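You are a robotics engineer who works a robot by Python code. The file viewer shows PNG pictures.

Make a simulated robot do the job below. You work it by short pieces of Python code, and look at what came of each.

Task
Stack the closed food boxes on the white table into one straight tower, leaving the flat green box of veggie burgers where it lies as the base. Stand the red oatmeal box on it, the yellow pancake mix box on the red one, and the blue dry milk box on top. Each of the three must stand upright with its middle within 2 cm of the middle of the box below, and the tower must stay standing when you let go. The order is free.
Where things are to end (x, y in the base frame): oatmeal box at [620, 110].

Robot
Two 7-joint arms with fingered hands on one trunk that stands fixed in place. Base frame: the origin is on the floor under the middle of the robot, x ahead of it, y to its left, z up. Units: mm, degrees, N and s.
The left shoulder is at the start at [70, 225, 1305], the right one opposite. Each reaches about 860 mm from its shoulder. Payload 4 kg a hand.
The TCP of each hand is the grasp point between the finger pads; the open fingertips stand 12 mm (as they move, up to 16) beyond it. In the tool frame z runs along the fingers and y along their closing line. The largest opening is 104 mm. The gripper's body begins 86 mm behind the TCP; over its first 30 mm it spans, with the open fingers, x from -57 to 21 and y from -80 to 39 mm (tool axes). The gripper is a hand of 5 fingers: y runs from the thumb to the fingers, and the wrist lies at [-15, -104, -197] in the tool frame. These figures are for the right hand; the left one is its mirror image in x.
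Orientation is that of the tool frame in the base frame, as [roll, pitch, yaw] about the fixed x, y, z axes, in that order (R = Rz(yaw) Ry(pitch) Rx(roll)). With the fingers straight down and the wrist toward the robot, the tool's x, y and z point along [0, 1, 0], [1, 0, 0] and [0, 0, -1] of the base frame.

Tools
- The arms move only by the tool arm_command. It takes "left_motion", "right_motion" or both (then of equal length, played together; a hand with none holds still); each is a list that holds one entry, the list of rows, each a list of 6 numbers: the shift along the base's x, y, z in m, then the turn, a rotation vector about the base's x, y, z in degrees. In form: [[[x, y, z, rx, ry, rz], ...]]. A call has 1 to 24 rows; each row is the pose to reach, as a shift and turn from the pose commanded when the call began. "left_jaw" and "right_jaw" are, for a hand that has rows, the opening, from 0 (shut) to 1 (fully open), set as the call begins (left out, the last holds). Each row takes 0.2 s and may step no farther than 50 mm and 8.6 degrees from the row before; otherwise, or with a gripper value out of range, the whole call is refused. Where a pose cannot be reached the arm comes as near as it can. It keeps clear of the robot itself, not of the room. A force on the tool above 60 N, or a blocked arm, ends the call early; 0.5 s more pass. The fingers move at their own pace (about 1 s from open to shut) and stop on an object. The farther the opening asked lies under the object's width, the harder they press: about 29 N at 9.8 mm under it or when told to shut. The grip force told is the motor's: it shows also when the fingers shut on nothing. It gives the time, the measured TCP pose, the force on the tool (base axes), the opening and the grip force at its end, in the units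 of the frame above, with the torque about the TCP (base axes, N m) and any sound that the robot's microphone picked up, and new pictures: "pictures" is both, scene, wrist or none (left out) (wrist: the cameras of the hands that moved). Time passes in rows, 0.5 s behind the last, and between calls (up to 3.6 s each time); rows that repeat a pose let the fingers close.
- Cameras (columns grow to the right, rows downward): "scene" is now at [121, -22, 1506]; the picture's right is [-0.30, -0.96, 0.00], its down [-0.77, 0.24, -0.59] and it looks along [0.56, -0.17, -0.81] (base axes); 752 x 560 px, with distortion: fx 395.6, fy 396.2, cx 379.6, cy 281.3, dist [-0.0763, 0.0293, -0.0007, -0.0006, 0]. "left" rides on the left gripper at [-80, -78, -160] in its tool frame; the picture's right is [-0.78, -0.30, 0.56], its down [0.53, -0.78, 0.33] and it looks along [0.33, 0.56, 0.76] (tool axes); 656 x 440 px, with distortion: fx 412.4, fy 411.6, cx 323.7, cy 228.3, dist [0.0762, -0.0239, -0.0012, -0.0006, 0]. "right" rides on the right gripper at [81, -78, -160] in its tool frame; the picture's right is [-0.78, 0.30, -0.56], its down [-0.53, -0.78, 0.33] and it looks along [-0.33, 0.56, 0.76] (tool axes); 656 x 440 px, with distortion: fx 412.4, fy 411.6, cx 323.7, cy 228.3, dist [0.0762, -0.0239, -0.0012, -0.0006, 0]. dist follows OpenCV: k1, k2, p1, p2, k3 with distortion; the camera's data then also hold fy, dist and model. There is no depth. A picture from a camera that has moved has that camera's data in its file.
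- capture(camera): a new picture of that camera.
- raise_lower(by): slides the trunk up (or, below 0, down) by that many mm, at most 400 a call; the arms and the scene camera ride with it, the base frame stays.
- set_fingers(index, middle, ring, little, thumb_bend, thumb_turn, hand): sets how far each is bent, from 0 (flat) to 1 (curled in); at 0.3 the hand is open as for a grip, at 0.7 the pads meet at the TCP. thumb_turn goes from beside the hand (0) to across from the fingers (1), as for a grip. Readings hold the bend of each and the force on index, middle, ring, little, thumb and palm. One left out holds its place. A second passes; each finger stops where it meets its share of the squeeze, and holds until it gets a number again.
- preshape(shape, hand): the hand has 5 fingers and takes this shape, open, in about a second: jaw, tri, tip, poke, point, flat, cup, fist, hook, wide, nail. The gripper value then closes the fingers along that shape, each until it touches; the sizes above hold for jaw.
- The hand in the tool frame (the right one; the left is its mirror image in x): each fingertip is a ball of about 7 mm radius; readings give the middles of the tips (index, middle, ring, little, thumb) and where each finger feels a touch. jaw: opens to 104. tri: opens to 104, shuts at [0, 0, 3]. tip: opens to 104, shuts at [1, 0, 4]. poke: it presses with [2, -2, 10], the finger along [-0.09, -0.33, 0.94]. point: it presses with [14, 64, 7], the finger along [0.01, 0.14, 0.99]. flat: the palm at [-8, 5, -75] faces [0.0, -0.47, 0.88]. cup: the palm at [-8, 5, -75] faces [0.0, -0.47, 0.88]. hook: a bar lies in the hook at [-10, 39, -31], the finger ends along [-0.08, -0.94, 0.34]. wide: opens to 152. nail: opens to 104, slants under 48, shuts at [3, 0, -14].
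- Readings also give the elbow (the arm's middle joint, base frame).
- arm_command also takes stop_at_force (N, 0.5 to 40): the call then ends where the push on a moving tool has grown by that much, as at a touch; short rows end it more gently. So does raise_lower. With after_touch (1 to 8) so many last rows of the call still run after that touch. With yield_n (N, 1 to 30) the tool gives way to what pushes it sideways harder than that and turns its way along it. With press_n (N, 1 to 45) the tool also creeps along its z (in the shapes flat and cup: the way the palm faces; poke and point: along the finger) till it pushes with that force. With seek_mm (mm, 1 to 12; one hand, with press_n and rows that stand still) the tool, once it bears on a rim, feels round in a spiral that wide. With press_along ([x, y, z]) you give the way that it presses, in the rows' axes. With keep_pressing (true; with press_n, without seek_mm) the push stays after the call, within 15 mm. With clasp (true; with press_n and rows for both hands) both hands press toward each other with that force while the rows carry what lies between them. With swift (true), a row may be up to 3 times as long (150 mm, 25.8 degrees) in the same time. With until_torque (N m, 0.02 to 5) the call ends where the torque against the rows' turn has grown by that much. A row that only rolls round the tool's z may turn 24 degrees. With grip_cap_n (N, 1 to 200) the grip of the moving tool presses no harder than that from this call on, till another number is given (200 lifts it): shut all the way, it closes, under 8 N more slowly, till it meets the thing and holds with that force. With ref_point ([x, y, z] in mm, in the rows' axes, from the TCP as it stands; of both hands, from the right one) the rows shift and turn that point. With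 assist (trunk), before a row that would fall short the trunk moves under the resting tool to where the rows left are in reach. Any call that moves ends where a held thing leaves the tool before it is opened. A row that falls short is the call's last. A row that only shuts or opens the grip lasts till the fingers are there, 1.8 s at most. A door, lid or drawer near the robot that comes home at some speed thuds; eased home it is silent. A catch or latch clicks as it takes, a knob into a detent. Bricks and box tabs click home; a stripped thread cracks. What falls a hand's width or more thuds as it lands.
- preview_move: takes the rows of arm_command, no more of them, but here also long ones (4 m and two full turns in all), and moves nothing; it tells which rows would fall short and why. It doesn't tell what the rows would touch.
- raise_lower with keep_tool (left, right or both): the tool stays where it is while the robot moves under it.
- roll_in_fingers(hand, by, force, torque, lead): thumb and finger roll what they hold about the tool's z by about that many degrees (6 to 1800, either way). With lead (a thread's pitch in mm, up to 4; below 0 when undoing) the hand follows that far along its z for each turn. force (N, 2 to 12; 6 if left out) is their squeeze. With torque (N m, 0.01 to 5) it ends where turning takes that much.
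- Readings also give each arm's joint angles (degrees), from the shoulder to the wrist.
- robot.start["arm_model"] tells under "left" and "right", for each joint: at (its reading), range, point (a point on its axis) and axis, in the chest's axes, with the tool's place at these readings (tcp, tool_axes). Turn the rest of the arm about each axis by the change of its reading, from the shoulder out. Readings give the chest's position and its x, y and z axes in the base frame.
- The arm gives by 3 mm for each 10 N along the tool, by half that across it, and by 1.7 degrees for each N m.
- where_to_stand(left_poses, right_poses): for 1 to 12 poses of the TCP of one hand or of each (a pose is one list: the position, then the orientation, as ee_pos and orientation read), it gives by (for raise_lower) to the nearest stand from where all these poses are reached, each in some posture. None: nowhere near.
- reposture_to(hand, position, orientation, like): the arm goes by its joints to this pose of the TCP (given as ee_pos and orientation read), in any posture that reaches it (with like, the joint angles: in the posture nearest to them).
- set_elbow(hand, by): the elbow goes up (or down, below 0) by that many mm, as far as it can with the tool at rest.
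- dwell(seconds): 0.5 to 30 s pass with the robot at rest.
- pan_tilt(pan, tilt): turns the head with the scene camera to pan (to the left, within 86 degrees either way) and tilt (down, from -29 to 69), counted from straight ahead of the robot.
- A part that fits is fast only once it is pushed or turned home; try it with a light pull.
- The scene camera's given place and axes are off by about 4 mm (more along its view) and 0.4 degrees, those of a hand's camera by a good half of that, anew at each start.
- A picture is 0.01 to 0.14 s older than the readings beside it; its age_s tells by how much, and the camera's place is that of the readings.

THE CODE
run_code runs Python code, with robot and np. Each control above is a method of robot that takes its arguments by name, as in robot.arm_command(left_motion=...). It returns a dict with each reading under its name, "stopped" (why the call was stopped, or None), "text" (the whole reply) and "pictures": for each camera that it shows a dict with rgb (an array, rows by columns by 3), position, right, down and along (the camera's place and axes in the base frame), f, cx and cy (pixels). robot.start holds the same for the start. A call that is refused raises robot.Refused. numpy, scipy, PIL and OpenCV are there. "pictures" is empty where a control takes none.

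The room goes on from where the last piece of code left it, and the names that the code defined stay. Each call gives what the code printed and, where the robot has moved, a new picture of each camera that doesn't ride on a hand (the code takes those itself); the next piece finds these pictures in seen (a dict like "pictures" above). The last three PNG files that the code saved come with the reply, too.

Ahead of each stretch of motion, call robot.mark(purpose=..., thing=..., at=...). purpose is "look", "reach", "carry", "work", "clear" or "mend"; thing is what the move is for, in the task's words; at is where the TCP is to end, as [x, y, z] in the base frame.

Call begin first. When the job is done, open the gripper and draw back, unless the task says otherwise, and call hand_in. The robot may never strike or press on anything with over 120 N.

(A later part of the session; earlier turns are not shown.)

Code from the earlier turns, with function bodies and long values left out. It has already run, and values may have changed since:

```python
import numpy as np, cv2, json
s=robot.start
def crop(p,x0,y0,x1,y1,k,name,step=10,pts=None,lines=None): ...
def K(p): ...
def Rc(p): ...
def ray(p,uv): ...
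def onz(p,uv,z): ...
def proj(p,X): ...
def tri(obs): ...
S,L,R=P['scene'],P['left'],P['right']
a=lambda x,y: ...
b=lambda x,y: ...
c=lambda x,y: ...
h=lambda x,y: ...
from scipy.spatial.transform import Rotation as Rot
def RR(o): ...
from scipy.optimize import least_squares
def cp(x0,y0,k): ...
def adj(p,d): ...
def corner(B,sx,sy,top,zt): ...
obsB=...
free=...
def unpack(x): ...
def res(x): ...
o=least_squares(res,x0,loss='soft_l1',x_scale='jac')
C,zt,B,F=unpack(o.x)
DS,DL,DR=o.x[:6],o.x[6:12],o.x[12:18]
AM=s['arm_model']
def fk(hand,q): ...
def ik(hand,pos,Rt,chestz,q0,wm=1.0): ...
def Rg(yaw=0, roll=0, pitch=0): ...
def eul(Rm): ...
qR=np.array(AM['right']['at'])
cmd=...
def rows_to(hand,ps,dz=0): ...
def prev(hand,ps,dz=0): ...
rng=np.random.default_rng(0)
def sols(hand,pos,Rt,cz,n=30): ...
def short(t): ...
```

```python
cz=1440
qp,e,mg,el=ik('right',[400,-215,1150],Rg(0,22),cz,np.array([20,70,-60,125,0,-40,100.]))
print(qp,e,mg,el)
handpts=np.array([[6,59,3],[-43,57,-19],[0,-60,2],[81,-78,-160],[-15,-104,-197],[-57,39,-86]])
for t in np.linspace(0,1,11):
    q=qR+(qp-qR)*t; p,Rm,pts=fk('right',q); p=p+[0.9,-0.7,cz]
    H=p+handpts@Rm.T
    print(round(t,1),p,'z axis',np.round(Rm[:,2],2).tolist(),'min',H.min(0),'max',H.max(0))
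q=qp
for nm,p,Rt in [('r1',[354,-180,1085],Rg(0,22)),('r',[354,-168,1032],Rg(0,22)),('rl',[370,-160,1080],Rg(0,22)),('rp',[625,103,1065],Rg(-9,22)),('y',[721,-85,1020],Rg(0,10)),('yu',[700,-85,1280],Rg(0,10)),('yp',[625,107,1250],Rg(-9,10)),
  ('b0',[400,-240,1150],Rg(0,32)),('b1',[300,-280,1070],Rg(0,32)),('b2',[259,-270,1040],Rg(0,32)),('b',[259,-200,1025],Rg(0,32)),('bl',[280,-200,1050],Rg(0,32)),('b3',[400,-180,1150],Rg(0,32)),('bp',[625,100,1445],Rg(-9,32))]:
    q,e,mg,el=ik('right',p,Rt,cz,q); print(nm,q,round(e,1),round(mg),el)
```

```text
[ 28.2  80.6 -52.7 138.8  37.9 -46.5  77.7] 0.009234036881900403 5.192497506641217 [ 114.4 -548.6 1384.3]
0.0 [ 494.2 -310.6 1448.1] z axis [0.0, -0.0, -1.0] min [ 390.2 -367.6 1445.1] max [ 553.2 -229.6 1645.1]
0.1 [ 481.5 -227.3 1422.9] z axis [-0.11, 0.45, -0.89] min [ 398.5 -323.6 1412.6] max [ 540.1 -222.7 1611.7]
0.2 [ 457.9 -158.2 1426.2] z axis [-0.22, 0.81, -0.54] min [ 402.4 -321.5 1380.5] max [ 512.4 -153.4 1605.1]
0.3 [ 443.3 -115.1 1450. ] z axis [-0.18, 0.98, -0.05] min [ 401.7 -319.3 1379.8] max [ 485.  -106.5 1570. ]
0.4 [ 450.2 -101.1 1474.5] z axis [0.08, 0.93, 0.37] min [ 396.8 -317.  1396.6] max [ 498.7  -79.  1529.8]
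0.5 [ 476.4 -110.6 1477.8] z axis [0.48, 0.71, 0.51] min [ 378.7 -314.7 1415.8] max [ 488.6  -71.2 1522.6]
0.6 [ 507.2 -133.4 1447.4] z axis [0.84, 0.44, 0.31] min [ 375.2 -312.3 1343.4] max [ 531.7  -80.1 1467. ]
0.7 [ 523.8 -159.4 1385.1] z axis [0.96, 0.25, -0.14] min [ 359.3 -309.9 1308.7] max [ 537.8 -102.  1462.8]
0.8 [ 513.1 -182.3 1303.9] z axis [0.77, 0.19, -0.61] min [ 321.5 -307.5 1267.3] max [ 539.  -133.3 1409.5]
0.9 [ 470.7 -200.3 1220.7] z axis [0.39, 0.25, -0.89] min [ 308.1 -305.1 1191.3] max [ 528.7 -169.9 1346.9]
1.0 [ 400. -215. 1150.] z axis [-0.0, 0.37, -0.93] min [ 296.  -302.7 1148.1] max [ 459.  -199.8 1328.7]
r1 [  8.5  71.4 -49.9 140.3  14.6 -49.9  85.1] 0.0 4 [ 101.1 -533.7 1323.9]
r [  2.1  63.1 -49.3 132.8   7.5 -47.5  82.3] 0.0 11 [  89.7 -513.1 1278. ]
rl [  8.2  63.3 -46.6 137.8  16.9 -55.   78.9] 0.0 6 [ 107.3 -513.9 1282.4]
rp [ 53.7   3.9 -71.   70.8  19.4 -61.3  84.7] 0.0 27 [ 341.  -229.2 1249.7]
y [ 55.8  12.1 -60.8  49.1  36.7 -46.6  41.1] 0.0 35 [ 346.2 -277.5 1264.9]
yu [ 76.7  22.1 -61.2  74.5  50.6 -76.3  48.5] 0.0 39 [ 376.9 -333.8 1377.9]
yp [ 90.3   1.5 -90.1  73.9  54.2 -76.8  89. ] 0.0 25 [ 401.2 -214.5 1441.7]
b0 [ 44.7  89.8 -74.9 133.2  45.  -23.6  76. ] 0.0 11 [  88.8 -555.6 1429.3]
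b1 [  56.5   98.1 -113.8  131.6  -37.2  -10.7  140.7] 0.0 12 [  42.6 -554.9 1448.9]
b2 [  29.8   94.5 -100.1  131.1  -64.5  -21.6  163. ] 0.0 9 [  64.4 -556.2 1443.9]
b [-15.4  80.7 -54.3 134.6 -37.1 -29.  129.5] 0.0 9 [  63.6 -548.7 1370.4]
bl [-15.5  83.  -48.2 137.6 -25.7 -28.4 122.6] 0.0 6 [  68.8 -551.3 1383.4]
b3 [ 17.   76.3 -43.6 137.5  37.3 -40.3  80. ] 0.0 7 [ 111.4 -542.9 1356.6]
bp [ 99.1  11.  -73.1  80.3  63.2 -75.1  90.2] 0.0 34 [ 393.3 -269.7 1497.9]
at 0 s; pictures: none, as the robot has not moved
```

```python
robot.mark(purpose='reach',thing='red oatmeal box',at=[354,-168,1032])
r=robot.raise_lower(by=135)
print(r['text'])
def cap(cn):
    return robot.capture(camera=cn)['pictures'][cn]
S2=cap('scene'); L2=cap('left'); R2=cap('right')
print(S2['position'],L2['position'],R2['position'])
def edges(p,Bx,z0):
    out=[]
    cs={(sx,sy,t):proj(p,corner(Bx,sx,sy,t,z0))[0] for sx in(1,-1) for sy in (1,-1) for t in (0,1)}
    for k1 in cs:
        for k2 in cs:
            if k1<k2 and sum(i!=j for i,j in zip(k1,k2))==1: out.append((cs[k1],cs[k2]))
    return out,list(cs.values())
def cpts(p,Bs,z0): return sum([edges(p,Bx,z0)[1] for Bx in Bs],[])
crop(S2,360,310,540,490,7,'a.png',pts=cpts(adj(S2,DS),[B['R'],B['B']],zt))
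crop(S2,190,190,410,380,6,'b.png',pts=cpts(adj(S2,DS),[B['Y'],B['G']],zt))
```

```text
time_s: 2.2
left_ee_pos: [479.9, 147.0, 1431.7]
left_orientation: [-179.9, 0.1, 89.9]
left_force: [-0.5, -0.7, -0.5]
left_ft_torque: [0.01, 0.01, -0.03]
left_opening: 103.8
left_grasp_force: 0.0
left_shape: jaw
left_bend: [0.3, 0.3, 0.3, 0.3, 0.3, 0.97]
left_finger forces: [0.1, 0.0, 0.1, 0.0, 0.0, 0.0]
left_fingertips: [[-6.1, 57.4, 3.3], [10.9, 59.0, 4.5], [27.3, 59.3, -0.2], [43.5, 56.8, -19.2], [-0.6, -58.8, 2.1]]
left_joint angles: [98.2, 41.9, -61.2, 117.8, 74.8, -107.0, 68.3]
left_elbow: [321.7, 428.6, 1483.4]
right_ee_pos: [494.9, -310.5, 1447.0]
right_orientation: [-179.9, 0.0, 90.0]
right_force: [1.2, -0.6, -0.6]
right_ft_torque: [0.03, 0.05, 0.01]
right_opening: 103.7
right_grasp_force: 0.1
right_shape: jaw
right_bend: [0.3, 0.3, 0.3, 0.3, 0.3, 0.97]
right_finger forces: [0.0, 0.1, 0.0, 0.1, 0.0, 0.0]
right_fingertips: [[5.9, 58.1, 2.5], [-10.6, 58.6, 3.9], [-27.9, 58.4, -0.2], [-42.6, 57.1, -18.9], [-0.3, -59.3, 1.6]]
right_joint angles: [89.1, 62.5, -47.9, 111.6, -102.9, 102.7, -138.6]
right_elbow: [238.3, -512.3, 1451.8]
trunk travel left (down, up): [-935.0, 5.0]
chest position: [-0.0, -0.6, 1438.4]
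chest axes: [[1.0, 0.0, -0.0005], [0.0, 1.0, 0.0001], [0.0005, -0.0001, 1.0]]
head pan, tilt: [-17.2, 53.9]
[ 121.5  -22.1 1639. ] [ 402.5   65.7 1592.2] [ 415.5 -230.5 1607.2]
at 2 s; pictures: scene, a.png, b.png
```

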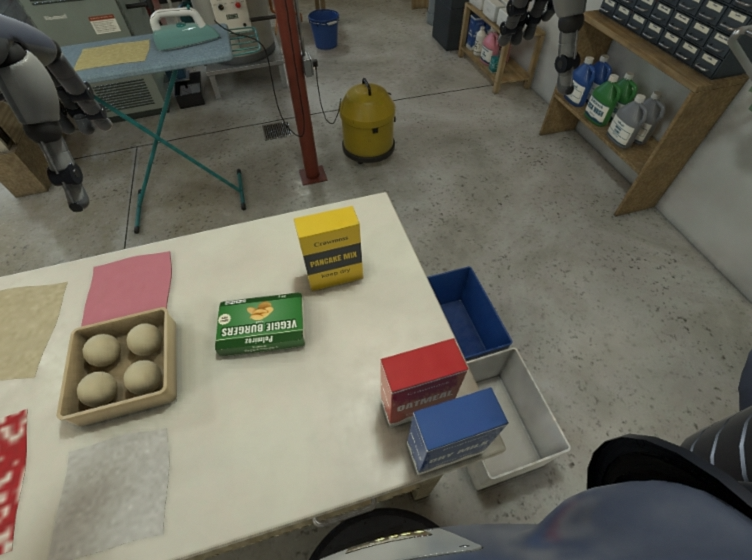

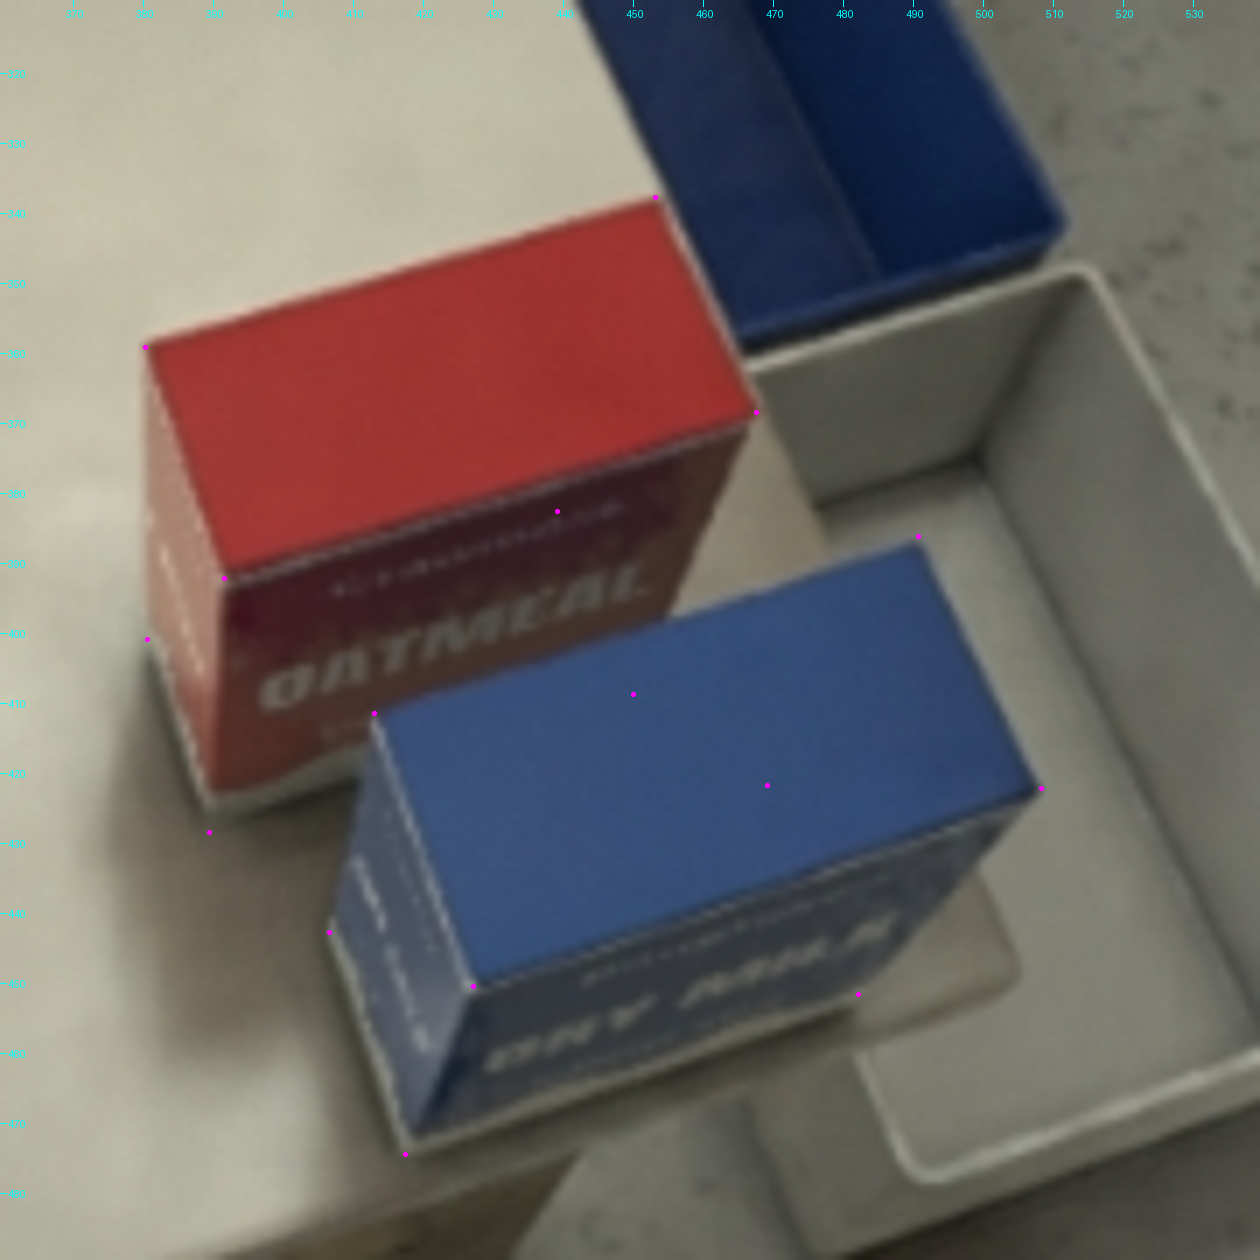

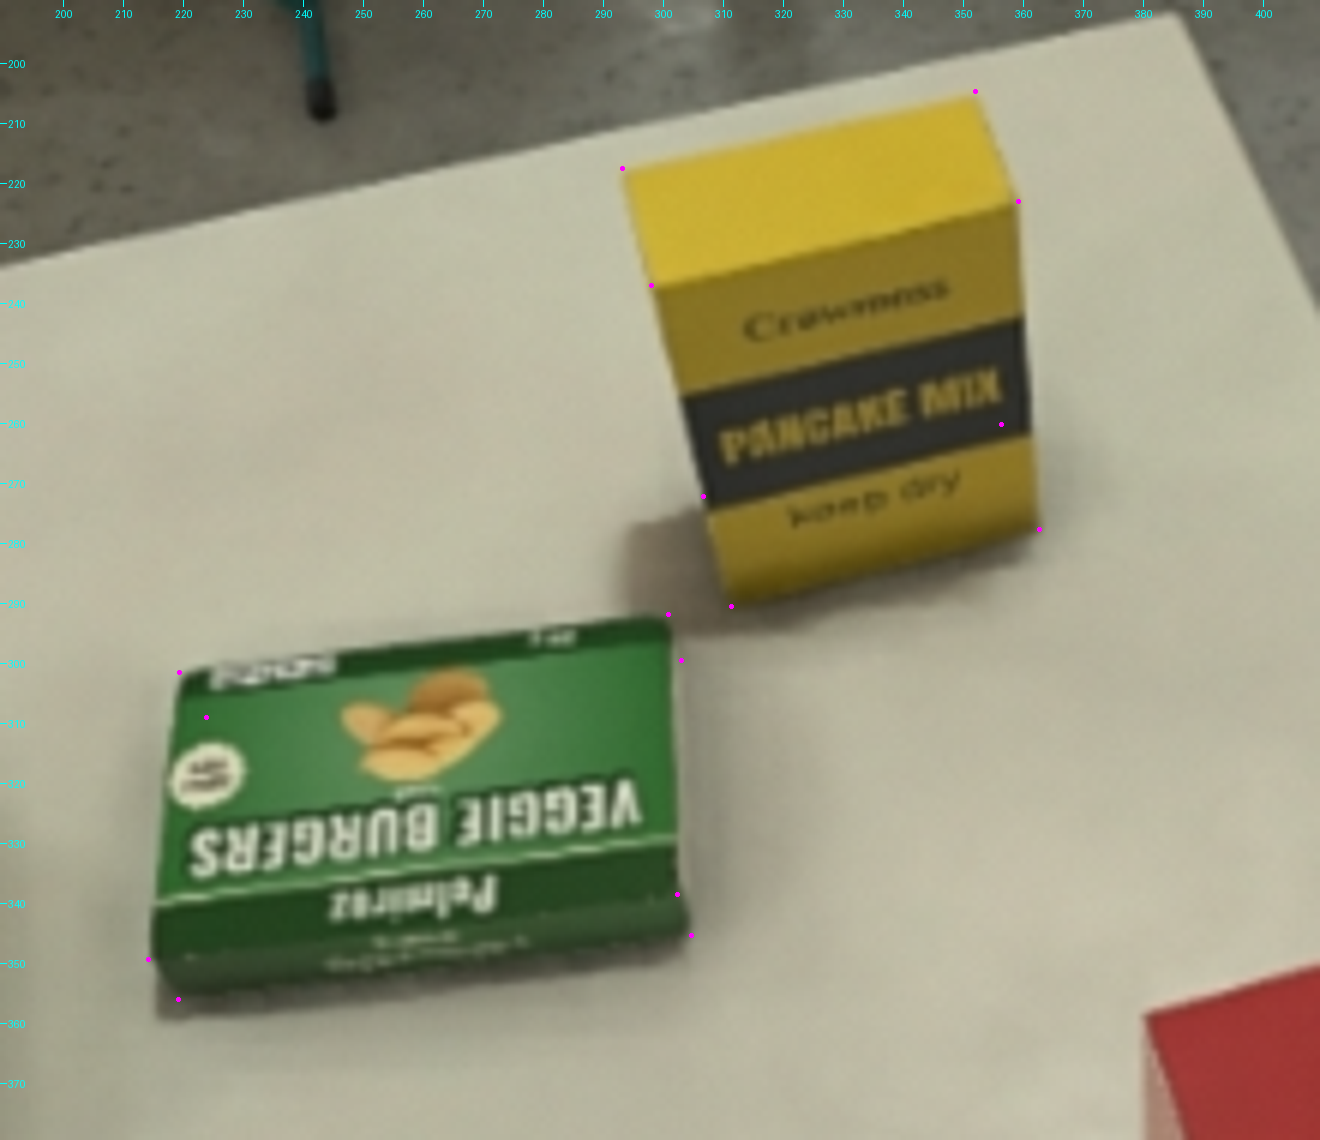

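```python
def show(r,hand='right'):
    for ln in r['text'].split('\n'):
        if not ln.startswith('left' if hand=='right' else 'right') and not ln.startswith(('chest axes','head pan')): print(ln)
pre=np.array([400,-210,1150.]); Rr=Rg(0,22)
r=robot.reposture_to(hand='right',position=pre.tolist(),orientation=eul(Rr),like=[float(v) for v in qp])
show(r)
cmd['right']=(pre,Rr); cmd['left']=(np.array(r['left_ee_pos']),RR(r['left_orientation']))
R3=cap('right')
crop(R3,0,0,656,440,2,'a.png',step=50,pts=cpts(adj(R3,DR),[B['R'],B['B'],B['Y']],zt))
```

```text
time_s: 7.0
right_ee_pos: [398.5, -209.4, 1151.1]
right_orientation: [179.9, -22.1, 90.1]
right_force: [-0.2, 0.7, -0.8]
right_ft_torque: [-0.02, 0.0, 0.03]
right_opening: 103.6
right_grasp_force: 0.1
right_shape: jaw
right_bend: [0.3, 0.3, 0.3, 0.3, 0.3, 0.97]
right_finger forces: [0.0, 0.0, 0.0, 0.1, 0.1, 0.0]
right_fingertips: [[5.9, 58.1, 2.5], [-10.6, 58.6, 3.9], [-27.9, 58.4, -0.2], [-42.6, 57.1, -18.9], [-0.3, -59.3, 1.6]]
right_joint angles: [25.4, 79.2, -49.8, 139.0, 37.4, -47.7, 77.3]
right_elbow: [116.0, -548.2, 1377.7]
trunk travel left (down, up): [-935.0, 5.0]
chest position: [0.9, -0.4, 1441.2]
at 7 s; pictures: scene, a.png
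```

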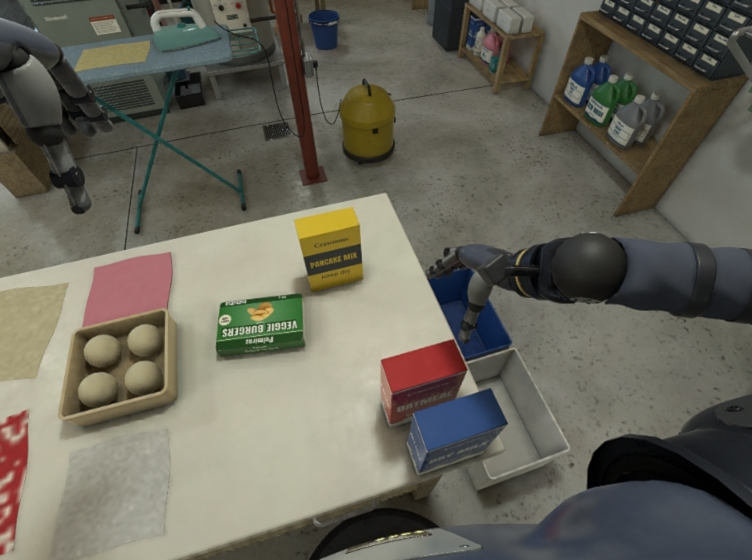

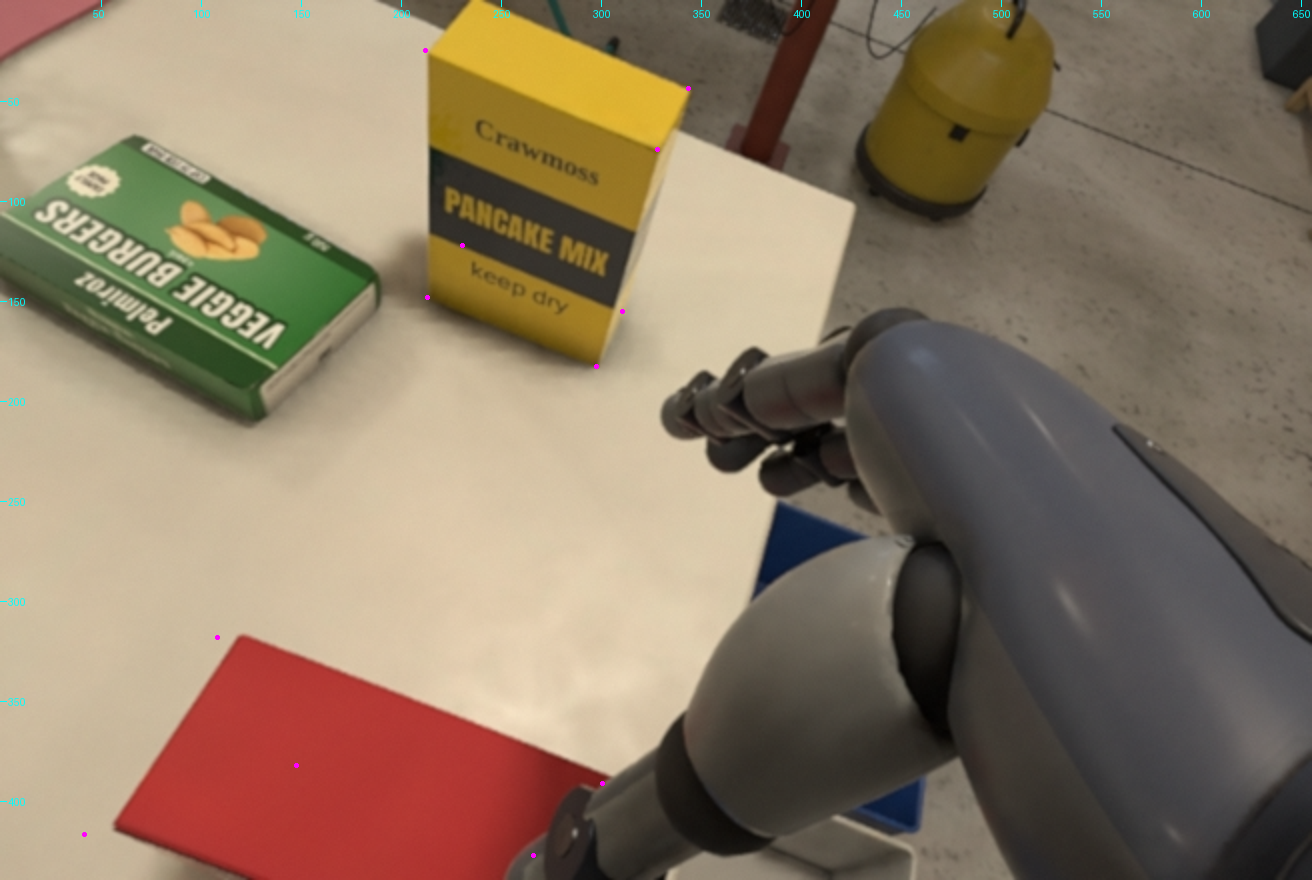

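```python
a2=cp(360,310,7); b2=cp(190,190,6)
views={'S':(S,0),'L':(L,1),'R':(R,2),'S2':(S2,0),'R3':(R3,2)}
obsB+= [('R',1,1,1,'S2',a2(145,343)),('R',1,-1,1,'S2',a2(657,195)),('R',-1,-1,1,'S2',a2(757,411)),('R',-1,1,1,'S2',a2(226,578)),('R',-1,1,0,'S2',a2(210,818)),
('B',1,1,1,'S2',a2(374,713)),('B',1,-1,1,'S2',a2(918,538)),('B',-1,-1,1,'S2',a2(1039,790)),('B',-1,1,1,'S2',a2(473,986)),('B',-1,1,0,'S2',a2(407,1156)),('B',1,1,0,'S2',a2(329,934)),
('Y',1,1,1,'S2',b2(622,170)),('Y',1,-1,1,'S2',b2(977,93)),('Y',-1,-1,1,'S2',b2(1018,201)),('Y',-1,1,1,'S2',b2(652,287)),('Y',-1,1,0,'S2',b2(731,607)),('Y',-1,-1,0,'S2',b2(1040,530)),
('R',1,1,1,'R3',h(241,633)),('R',-1,1,1,'R3',h(113,827)),
('Y',-1,1,1,'R3',h(427,52)),('Y',1,-1,1,'R3',h(690,91)),('Y',-1,-1,1,'R3',h(658,152)),('Y',-1,-1,0,'R3',h(597,366)),('Y',-1,1,0,'R3',h(428,298)),
('G',1,1,1,'R3',h(134,132)),('G',1,-1,1,'R3',h(381,269)),('G',-1,-1,1,'R3',h(256,393)),('G',-1,-1,0,'R3',h(260,428))]
obsB=[o_ for o_ in obsB if o_[:5]!=('R',1,1,0,'S')]
free[2][1].extend([('R3',h(93,181)),('S2',b2(207,775))]); free[3][1].extend([('R3',h(856,204)),('S2',b2(1178,10))]); free[12][1].append(('R3',h(958,132)))
def unpack(x):
    C={k:adj(p,x[6*i:6*i+6]) for k,(p,i) in views.items()}
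    zt=x[18]; B={k:x[19+6*i:25+6*i] for i,k in enumerate('YGRB')}
    return C,zt,B,x[43:].reshape(-1,3)
o=least_squares(res,o.x,loss='soft_l1',x_scale='jac')
C,zt,B,F=unpack(o.x)
sd=np.sqrt(np.diag(np.linalg.inv(o.jac.T@o.jac)))
print(np.round(o.x[:18],2).tolist(),zt,sd[18]); 
for i,k in enumerate('YGRB'): print(k,B[k],sd[19+6*i:25+6*i])
print(F[:4]); rr=res(o.x); print(rr[18:18+2*len(obsB)])
DS,DL,DR=o.x[:6],o.x[6:12],o.x[12:18]
crop(R3,0,0,656,440,2,'a.png',step=50,pts=cpts(adj(R3,DR),[B['R'],B['G'],B['Y']],zt))
S3=cap('scene'); crop(S3,410,220,600,380,7,'b.png')
```

```text
[-1.13, 0.67, -3.78, -0.15, 0.29, 0.02, 0.24, 0.65, -4.54, -0.18, -0.11, 0.17, -0.22, -0.65, -0.81, 0.12, 0.14, 0.22] 857.026880247185 2.389526350351091
Y [722.1 -84.3   0.3  58.3 129.7 189.9] [2.4 0.9 0.2 0.6 0.6 0.9]
G [625.6 106.1  -8.6 122.7 188.1  33.6] [2.5 1.  0.2 1.  1.1 1.7]
R [ 358.6 -166.6    0.3   59.8  130.2  188.1] [1.4 0.9 0.2 0.5 0.8 1.7]
B [ 259.8 -188.6    0.3   59.8  130.6  188. ] [1.3 1.1 0.2 0.5 0.9 2. ]
[[ 601.2  204.9  892.1]
 [ 572.5   19.2  891.2]
 [ 650.1  182.5  891.3]
 [ 981.2 -300.5  856.7]]
[ 0.6  0.9  0.3 -0.1  0.3  1.2 -1.3 -0.2 -1.9 -0.1  0.2  0.6  0.5  1.   2.4  0.5 -0.4  1.1  0.7 -0.8 -0.2 -0.3  0.8  0.7  0.   0.4 -0.1 -1.  -0.5  0.   0.1
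  0.2 -0.5 -0.4 -0.4 -0.4 -0.3 -0.2  0.1 -0.   0.  -0.2  0.6 -0.8  2.6 -0.7  0.2 -0.4 -0.1  0.6 -0.2 -0.3 -0.   0.7 -0.1 -0.4  0.3 -0.2 -0.5  0.5 -0.1 -0.3
  0.1  0.2 -1.3  0.4  0.5 -0.1 -0.  -0.3 -0.2 -0.6  0.5  0.  -0.3 -0.5  0.1  0.4  0.2  0.1  0.  -0.2  0.6 -0.2  0.2  0.  -0.7 -0.1  0.  -0.3  0.   0.1 -0.5
 -0.   0.2  0.6 -0.3 -0.2 -0.1 -0.1 -0.3 -0.2  0.   0.3 -0.1 -0.  -0.2 -0.3 -1.2 -0.6  0.8 -1.3 -0.2  0.8 -0.1  0.1 -0.2  0.4 -0.2  1.2 -3.9  0.3 -0.4 -2.1]
at 7 s; pictures: a.png, b.png
```

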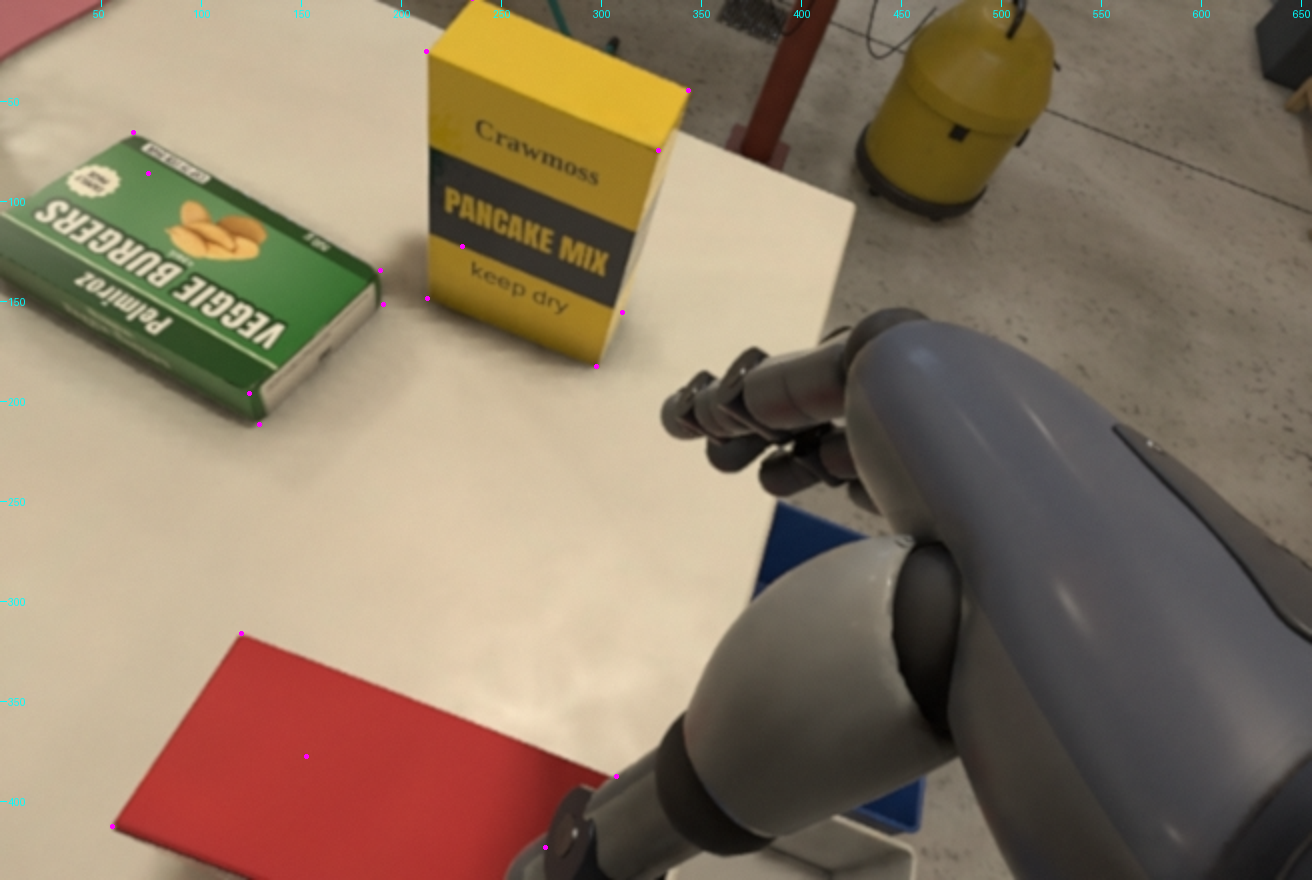

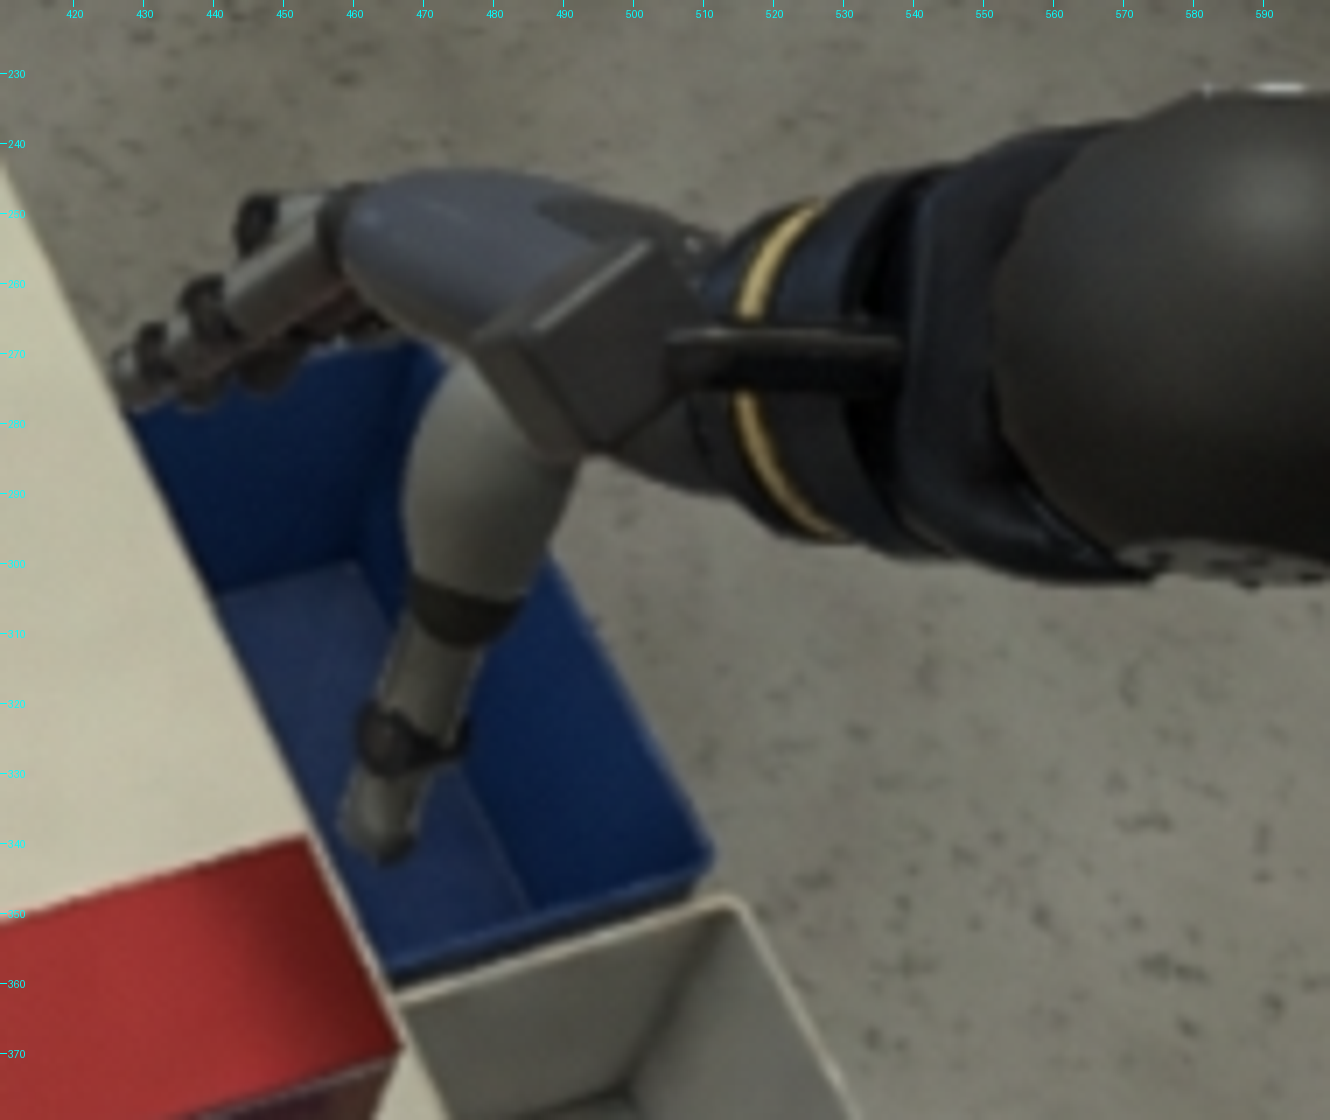

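```python
def campose(hand,p,Rm):
    base=L if hand=='left' else R
    R0=RR(s[hand+'_orientation']); p0=np.array(s[hand+'_ee_pos'])
    q=dict(base); q['position']=np.array(p)+Rm@R0.T@(np.array(base['position'])-p0)
    for k in('right','down','along'): q[k]=Rm@R0.T@np.array(base[k])
    return q
T=[[625,106,z] for z in (890,1080,1270,1460)]
qL=np.array(r['left_joint angles'])
for p,Rt in [([420,450,1250],Rg(-40,0,30)),([400,450,1200],Rg(-50,0,30)),([430,470,1180],Rg(-50,0,35)),([430,470,1180],Rg(-50,-25,30)),([430,450,1200],Rg(-45,20,30)),([380,420,1200],Rg(-35,0,35))]:
    cpz=campose('left',p,Rt); q,e,mg,el=ik('left',p,Rt,1440,qL)
    print(p,cpz['position'],proj(cpz,T).round().tolist(),q,round(mg),short(prev('left',[(p,Rt)])))
ps=[([365,-185,1085],Rr),([359,-176,1068],Rr),([359,-168,1022],Rr),([366,-168,1060],Rr),([450,-80,1100],Rr),([625,104,1090],Rg(-9,22)),([625,104,1056],Rg(-9,22)),([625,85,1130],Rg(-9,22)),
    ([721,-85,1110],Rg(0,10)),([721,-85,1020],Rg(0,10)),([700,-85,1280],Rg(0,10)),([625,107,1280],Rg(-9,10)),([625,107,1250],Rg(-9,10)),([625,80,1320],Rg(-9,10))]
print(short(prev('right',ps)))
for rb in [28,32,36,42]:
  ps2=[([625,107,1250],Rg(-9,10)),([625,80,1320],Rg(-9,10)),([540,-150,1300],Rg(0,20)),([400,-250,1130],Rg(0,rb)),([290,-260,1075],Rg(0,rb)),([260,-250,1060],Rg(0,rb)),([260,-200,1025],Rg(0,rb)),([265,-200,1040],Rg(0,rb)),([400,-200,1150],Rg(0,rb)),([520,-100,1460],Rg(0,rb)),([625,95,1470],Rg(-9,rb)),([625,95,1435],Rg(-9,rb)),([615,40,1500],Rg(-9,rb))]
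  print('blue roll',rb,short(prev('right',ps2)))
```

```text
[420, 450, 1250] [ 256.6  481.5 1349.6] [[560.0, 240.0], [497.0, 141.0], [416.0, 11.0], [303.0, -179.0]] [ 40.9 109.8 -69.3 104.5   6.9  40.4  71.8] 37 every row is in reach
[400, 450, 1200] [ 244.5  509.4 1299.6] [[483.0, 236.0], [416.0, 144.0], [329.0, 23.0], [208.0, -150.0]] [ 38.1 103.9 -72.8  96.7   5.2  51.4  63.4] 43 every row is in reach
[430, 470, 1180] [ 269.3  535.6 1266.5] [[517.0, 241.0], [447.0, 139.0], [361.0, 12.0], [249.0, -158.0]] [ 37.7  95.6 -73.   84.6   8.3  58.   60.2] 51 every row is in reach
[430, 470, 1180] [ 312.6  561.3 1304.4] [[427.0, 264.0], [410.0, 155.0], [387.0, 0.0], [353.0, -243.0]] [ 124.8   94.3 -147.    79.7  164.   -64.1  -79. ] 0 left hand would fall short: row 1 (row 1: joint 3, 5 at its end (1 is at the shoulder); short by 29.0 mm and 4.0 degrees; another posture of the arm reaches the last pose; with assist the robot looks for a plac
[430, 450, 1200] [ 249.3  475.  1265.9] [[581.0, 155.0], [466.0, 77.0], [329.0, -19.0], [157.0, -146.0]] [ 41.2 106.1 -76.7 106.   18.1  34.8  35.7] 38 every row is in reach
[380, 420, 1200] [ 207.8  441.8 1286.5] [[552.0, 247.0], [481.0, 141.0], [395.0, 7.0], [282.0, -175.0]] [ 38.4 111.8 -83.5 113.8  35.8  38.2  36.8] 30 every row is in reach
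every row is in reach
blue roll 28 every row is in reach
blue roll 32 every row is in reach
blue roll 36 every row is in reach
blue roll 42 every row is in reach
at 7 s; pictures: scene
```

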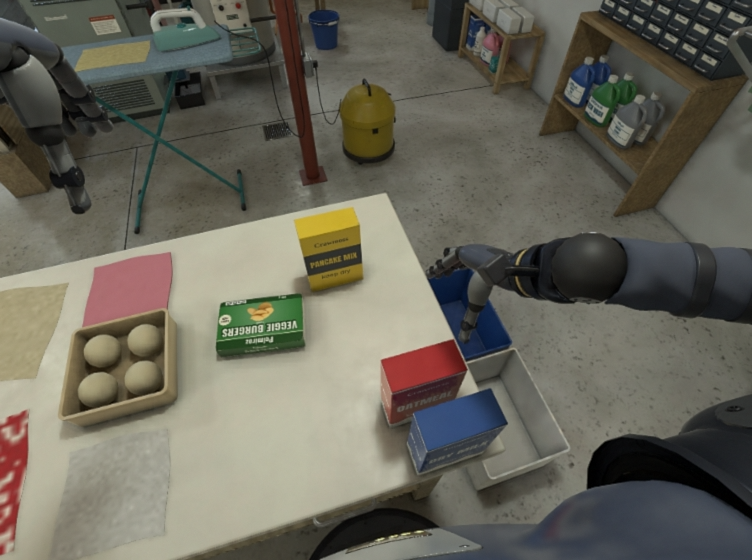

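```python
from scipy.spatial.transform import Slerp
from scipy.interpolate import PchipInterpolator
def path(hand,wps,n=None,vmax=38,wmax=6.5):
    """smooth eased path from the commanded pose through waypoints"""
    allp=[cmd[hand]]+list(wps)
    Pp=np.array([np.array(p,float) for p,_ in allp]); Rs=Rot.from_matrix([m for _,m in allp])
    rv=np.degrees((Rs*Rs[0].inv()).as_rotvec())
    seg=np.maximum(np.linalg.norm(np.diff(Pp,axis=0),axis=1)/vmax,np.linalg.norm(np.diff(rv,axis=0),axis=1)/wmax)+1e-6
    u=np.r_[0,np.cumsum(seg)]
    if n is None: n=int(np.ceil(u[-1]))+2
    k=np.arange(n)+.5; v=np.minimum(1,np.minimum(k,n-k)/2.2); t=np.cumsum(v)/v.sum()*u[-1]
    f=PchipInterpolator(u,np.c_[Pp,rv]); o=f(np.minimum(t,u[-1]))
    return [(x[:3],(Rot.from_rotvec(np.radians(x[3:]))*Rs[0]).as_matrix()) for x in o]
def go(right=None,left=None,**kw):
    args={}
    for hnd,ps in(('right',right),('left',left)):
        if ps is not None: args[hnd+'_motion']=[[[float(v) for v in row] for row in rows_to(hnd,ps)]]
    r=robot.arm_command(**args,**kw)
    for hnd,ps in(('right',right),('left',left)):
        if ps is not None:
            cmd[hnd]=(np.array(ps[-1][0],float),ps[-1][1]) if not r['stopped'] else (np.array(r[hnd+'_ee_pos']),RR(r[hnd+'_orientation']))
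    return r
robot.mark(purpose='reach',thing='red oatmeal box',at=[359,-168,1022])
ps=path('right',[([368,-185,1100],Rr),([359,-173,1068],Rr)],vmax=28)
print(np.array([p for p,_ in ps]), short(prev('right',ps)))
r=go(right=ps,right_jaw=0.76); show(r)
R4=cap('right'); S4=cap('scene')
def tips(r,hand='right'): return np.array(r[hand+'_ee_pos'])+np.array(r[hand+'_fingertips'])@RR(r[hand+'_orientation']).T
print(tips(r))
crop(R4,0,0,656,440,2,'a.png',step=50,pts=cpts(adj(R4,DR),[B['R'],B['B'],B['Y']],zt))
crop(S4,360,270,560,480,6,'b.png',pts=proj(adj(S4,DS),tips(r)))
```

```text
[[ 396.2 -207.5 1145.8]
 [ 385.8 -200.3 1132.7]
 [ 373.3 -190.3 1112.1]
 [ 364.5 -180.9 1090. ]
 [ 360.1 -174.9 1073.6]
 [ 359.  -173.  1068. ]] every row is in reach
time_s: 8.7
right_ee_pos: [361.0, -174.2, 1068.7]
right_orientation: [179.9, -22.1, 90.1]
right_force: [-0.2, -0.1, 0.2]
right_ft_torque: [0.0, 0.0, -0.01]
right_opening: 77.9
right_grasp_force: 0.2
right_shape: jaw
right_bend: [0.4, 0.39, 0.39, 0.4, 0.4, 0.99]
right_finger forces: [0.0, 0.0, 0.1, 0.1, 0.0, 0.1]
right_fingertips: [[5.6, 46.1, 4.0], [-11.0, 47.5, 3.3], [-27.1, 46.8, -0.4], [-41.9, 47.5, -14.3], [0.0, -47.5, 3.0]]
right_joint angles: [14.2, 69.6, -57.5, 137.1, 11.6, -48.8, 87.2]
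right_elbow: [113.8, -529.1, 1317.7]
right joints allow a turn about the tool's z of: [100.0, -40.0]
trunk travel left (down, up): [-935.0, 5.0]
chest position: [0.7, -0.5, 1439.5]
[[ 407.1 -167.5 1067.2]
 [ 408.5 -183.1 1061.6]
 [ 407.8 -199.4 1059. ]
 [ 408.6 -218.3 1066.3]
 [ 313.5 -173.1 1065.8]]
at 9 s; pictures: scene, a.png, b.png
```

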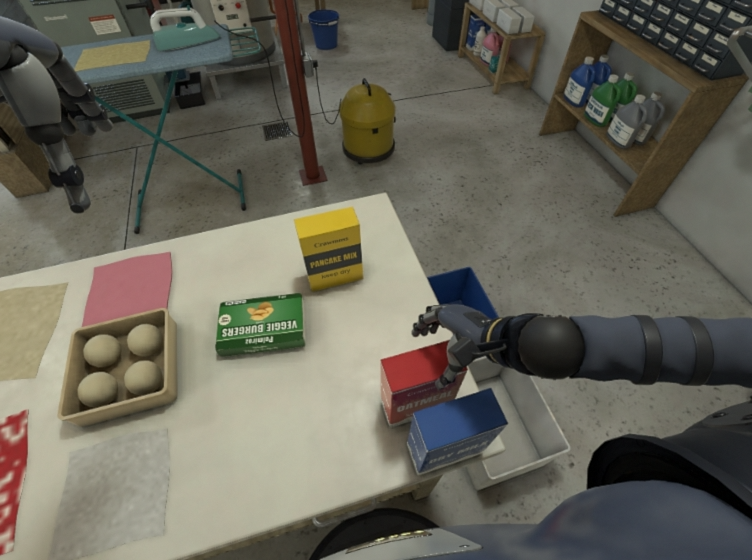

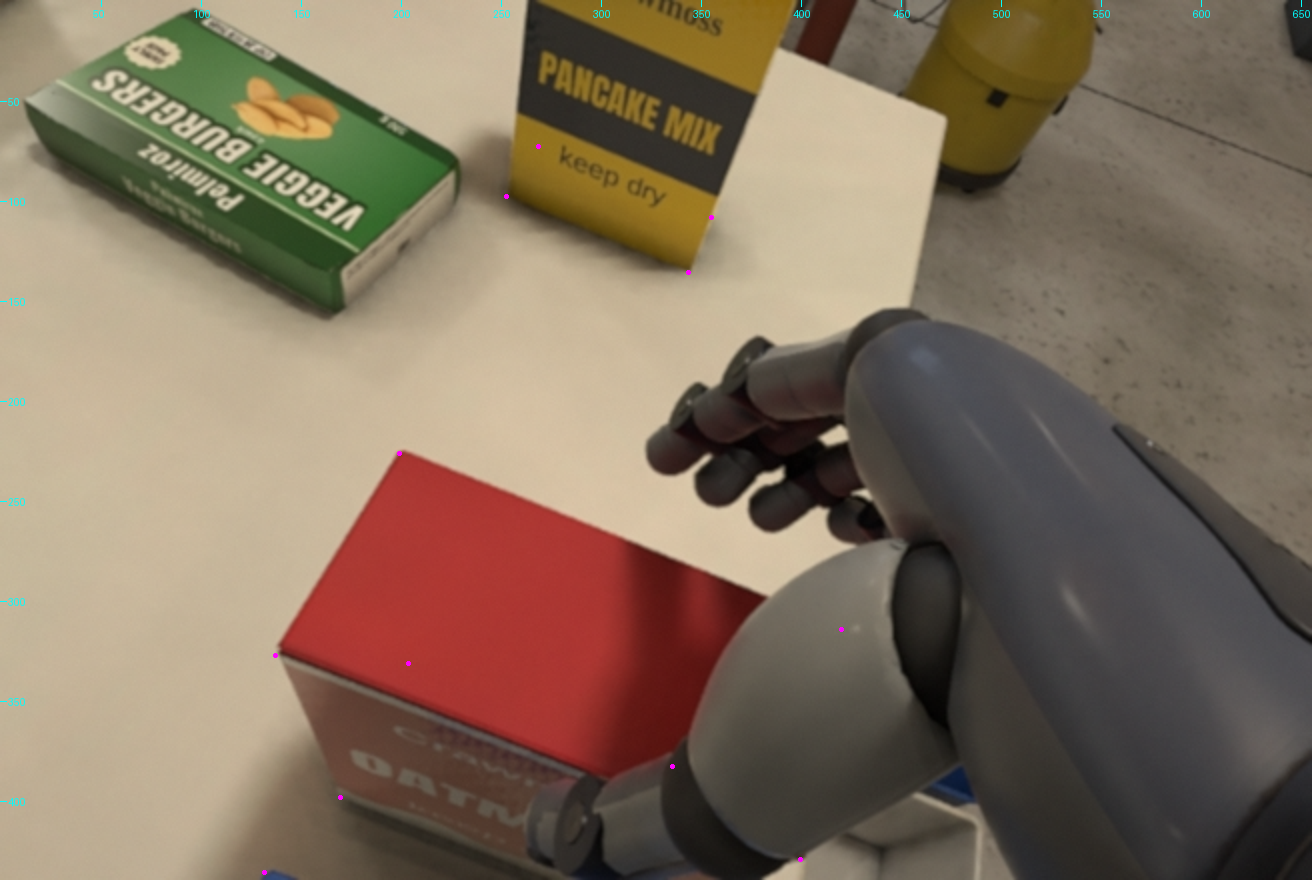

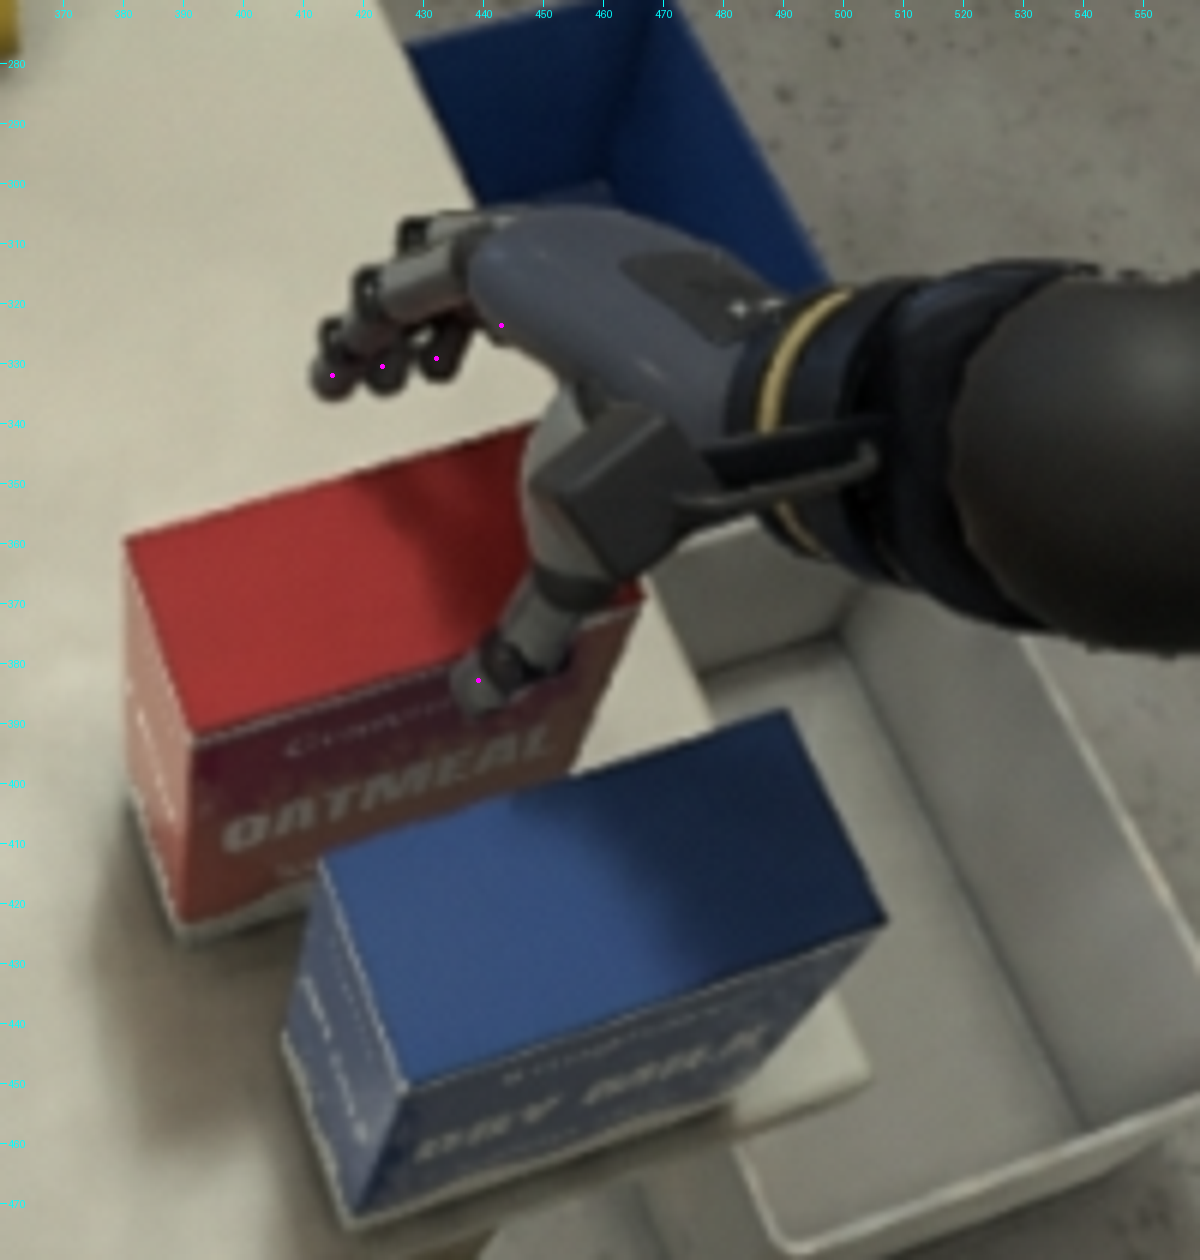

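```python
ps=path('right',[([358.5,-166,1022],Rr)],n=5)
r=go(right=ps,stop_at_force=6); print(r['stopped'],r['right_ee_pos'],r['right_force'],r['right_finger forces'])
if not r['stopped']:
    r=go(right=[cmd['right']],right_jaw=0.0,grip_cap_n=26); show(r)
R5=cap('right'); S5=cap('scene'); g_red=r
print(tips(r))
crop(R5,0,0,656,440,2,'a.png',step=50,pts=cpts(adj(R5,DR),[B['R'],B['B']],zt))
crop(S5,360,270,560,480,6,'b.png',pts=cpts(adj(S5,DS),[B['R'],B['B']],zt))
```

```text
None [358.2, -166.0, 1022.4] [1.1, 0.6, 1.7] [0.1, 0.0, 0.0, 1.5, 0.0, 0.1]
time_s: 12.3
right_ee_pos: [358.2, -166.4, 1022.3]
right_orientation: [179.9, -21.9, 90.3]
right_force: [1.8, -0.2, 0.9]
right_mean force: [1.34, -0.07, 1.19]
right_ft_torque: [-0.06, 0.02, 0.04]
right_opening: 58.0
right_grasp_force: 0.1
right_shape: jaw
right_bend: [0.51, 0.5, 0.5, 0.43, 0.45, 0.99]
right_finger forces: [0.1, 0.1, 0.1, 1.7, 0.5, 0.0]
right_fingertips: [[6.3, 31.9, 4.1], [-11.5, 33.3, 3.7], [-27.0, 33.7, -0.3], [-42.7, 43.8, -12.6], [0.5, -41.8, 3.0]]
right_touch: [-, -, -, [-45.6, 23.3, -47.5], [0.6, -35.1, 2.9]]
right_joint angles: [10.3, 64.4, -59.0, 130.7, 4.9, -45.9, 87.5]
right_elbow: [104.8, -513.0, 1285.4]
right joints allow a turn about the tool's z of: [110.0, -320.0]
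trunk travel left (down, up): [-935.0, 5.0]
chest position: [0.7, -0.5, 1439.5]
[[ 390.1 -158.9 1020.9]
 [ 391.6 -175.5 1014.6]
 [ 392.  -191.4 1012.6]
 [ 402.2 -210.5 1018.1]
 [ 316.4 -165.  1019.6]]
at 12 s; pictures: scene, a.png, b.png
```

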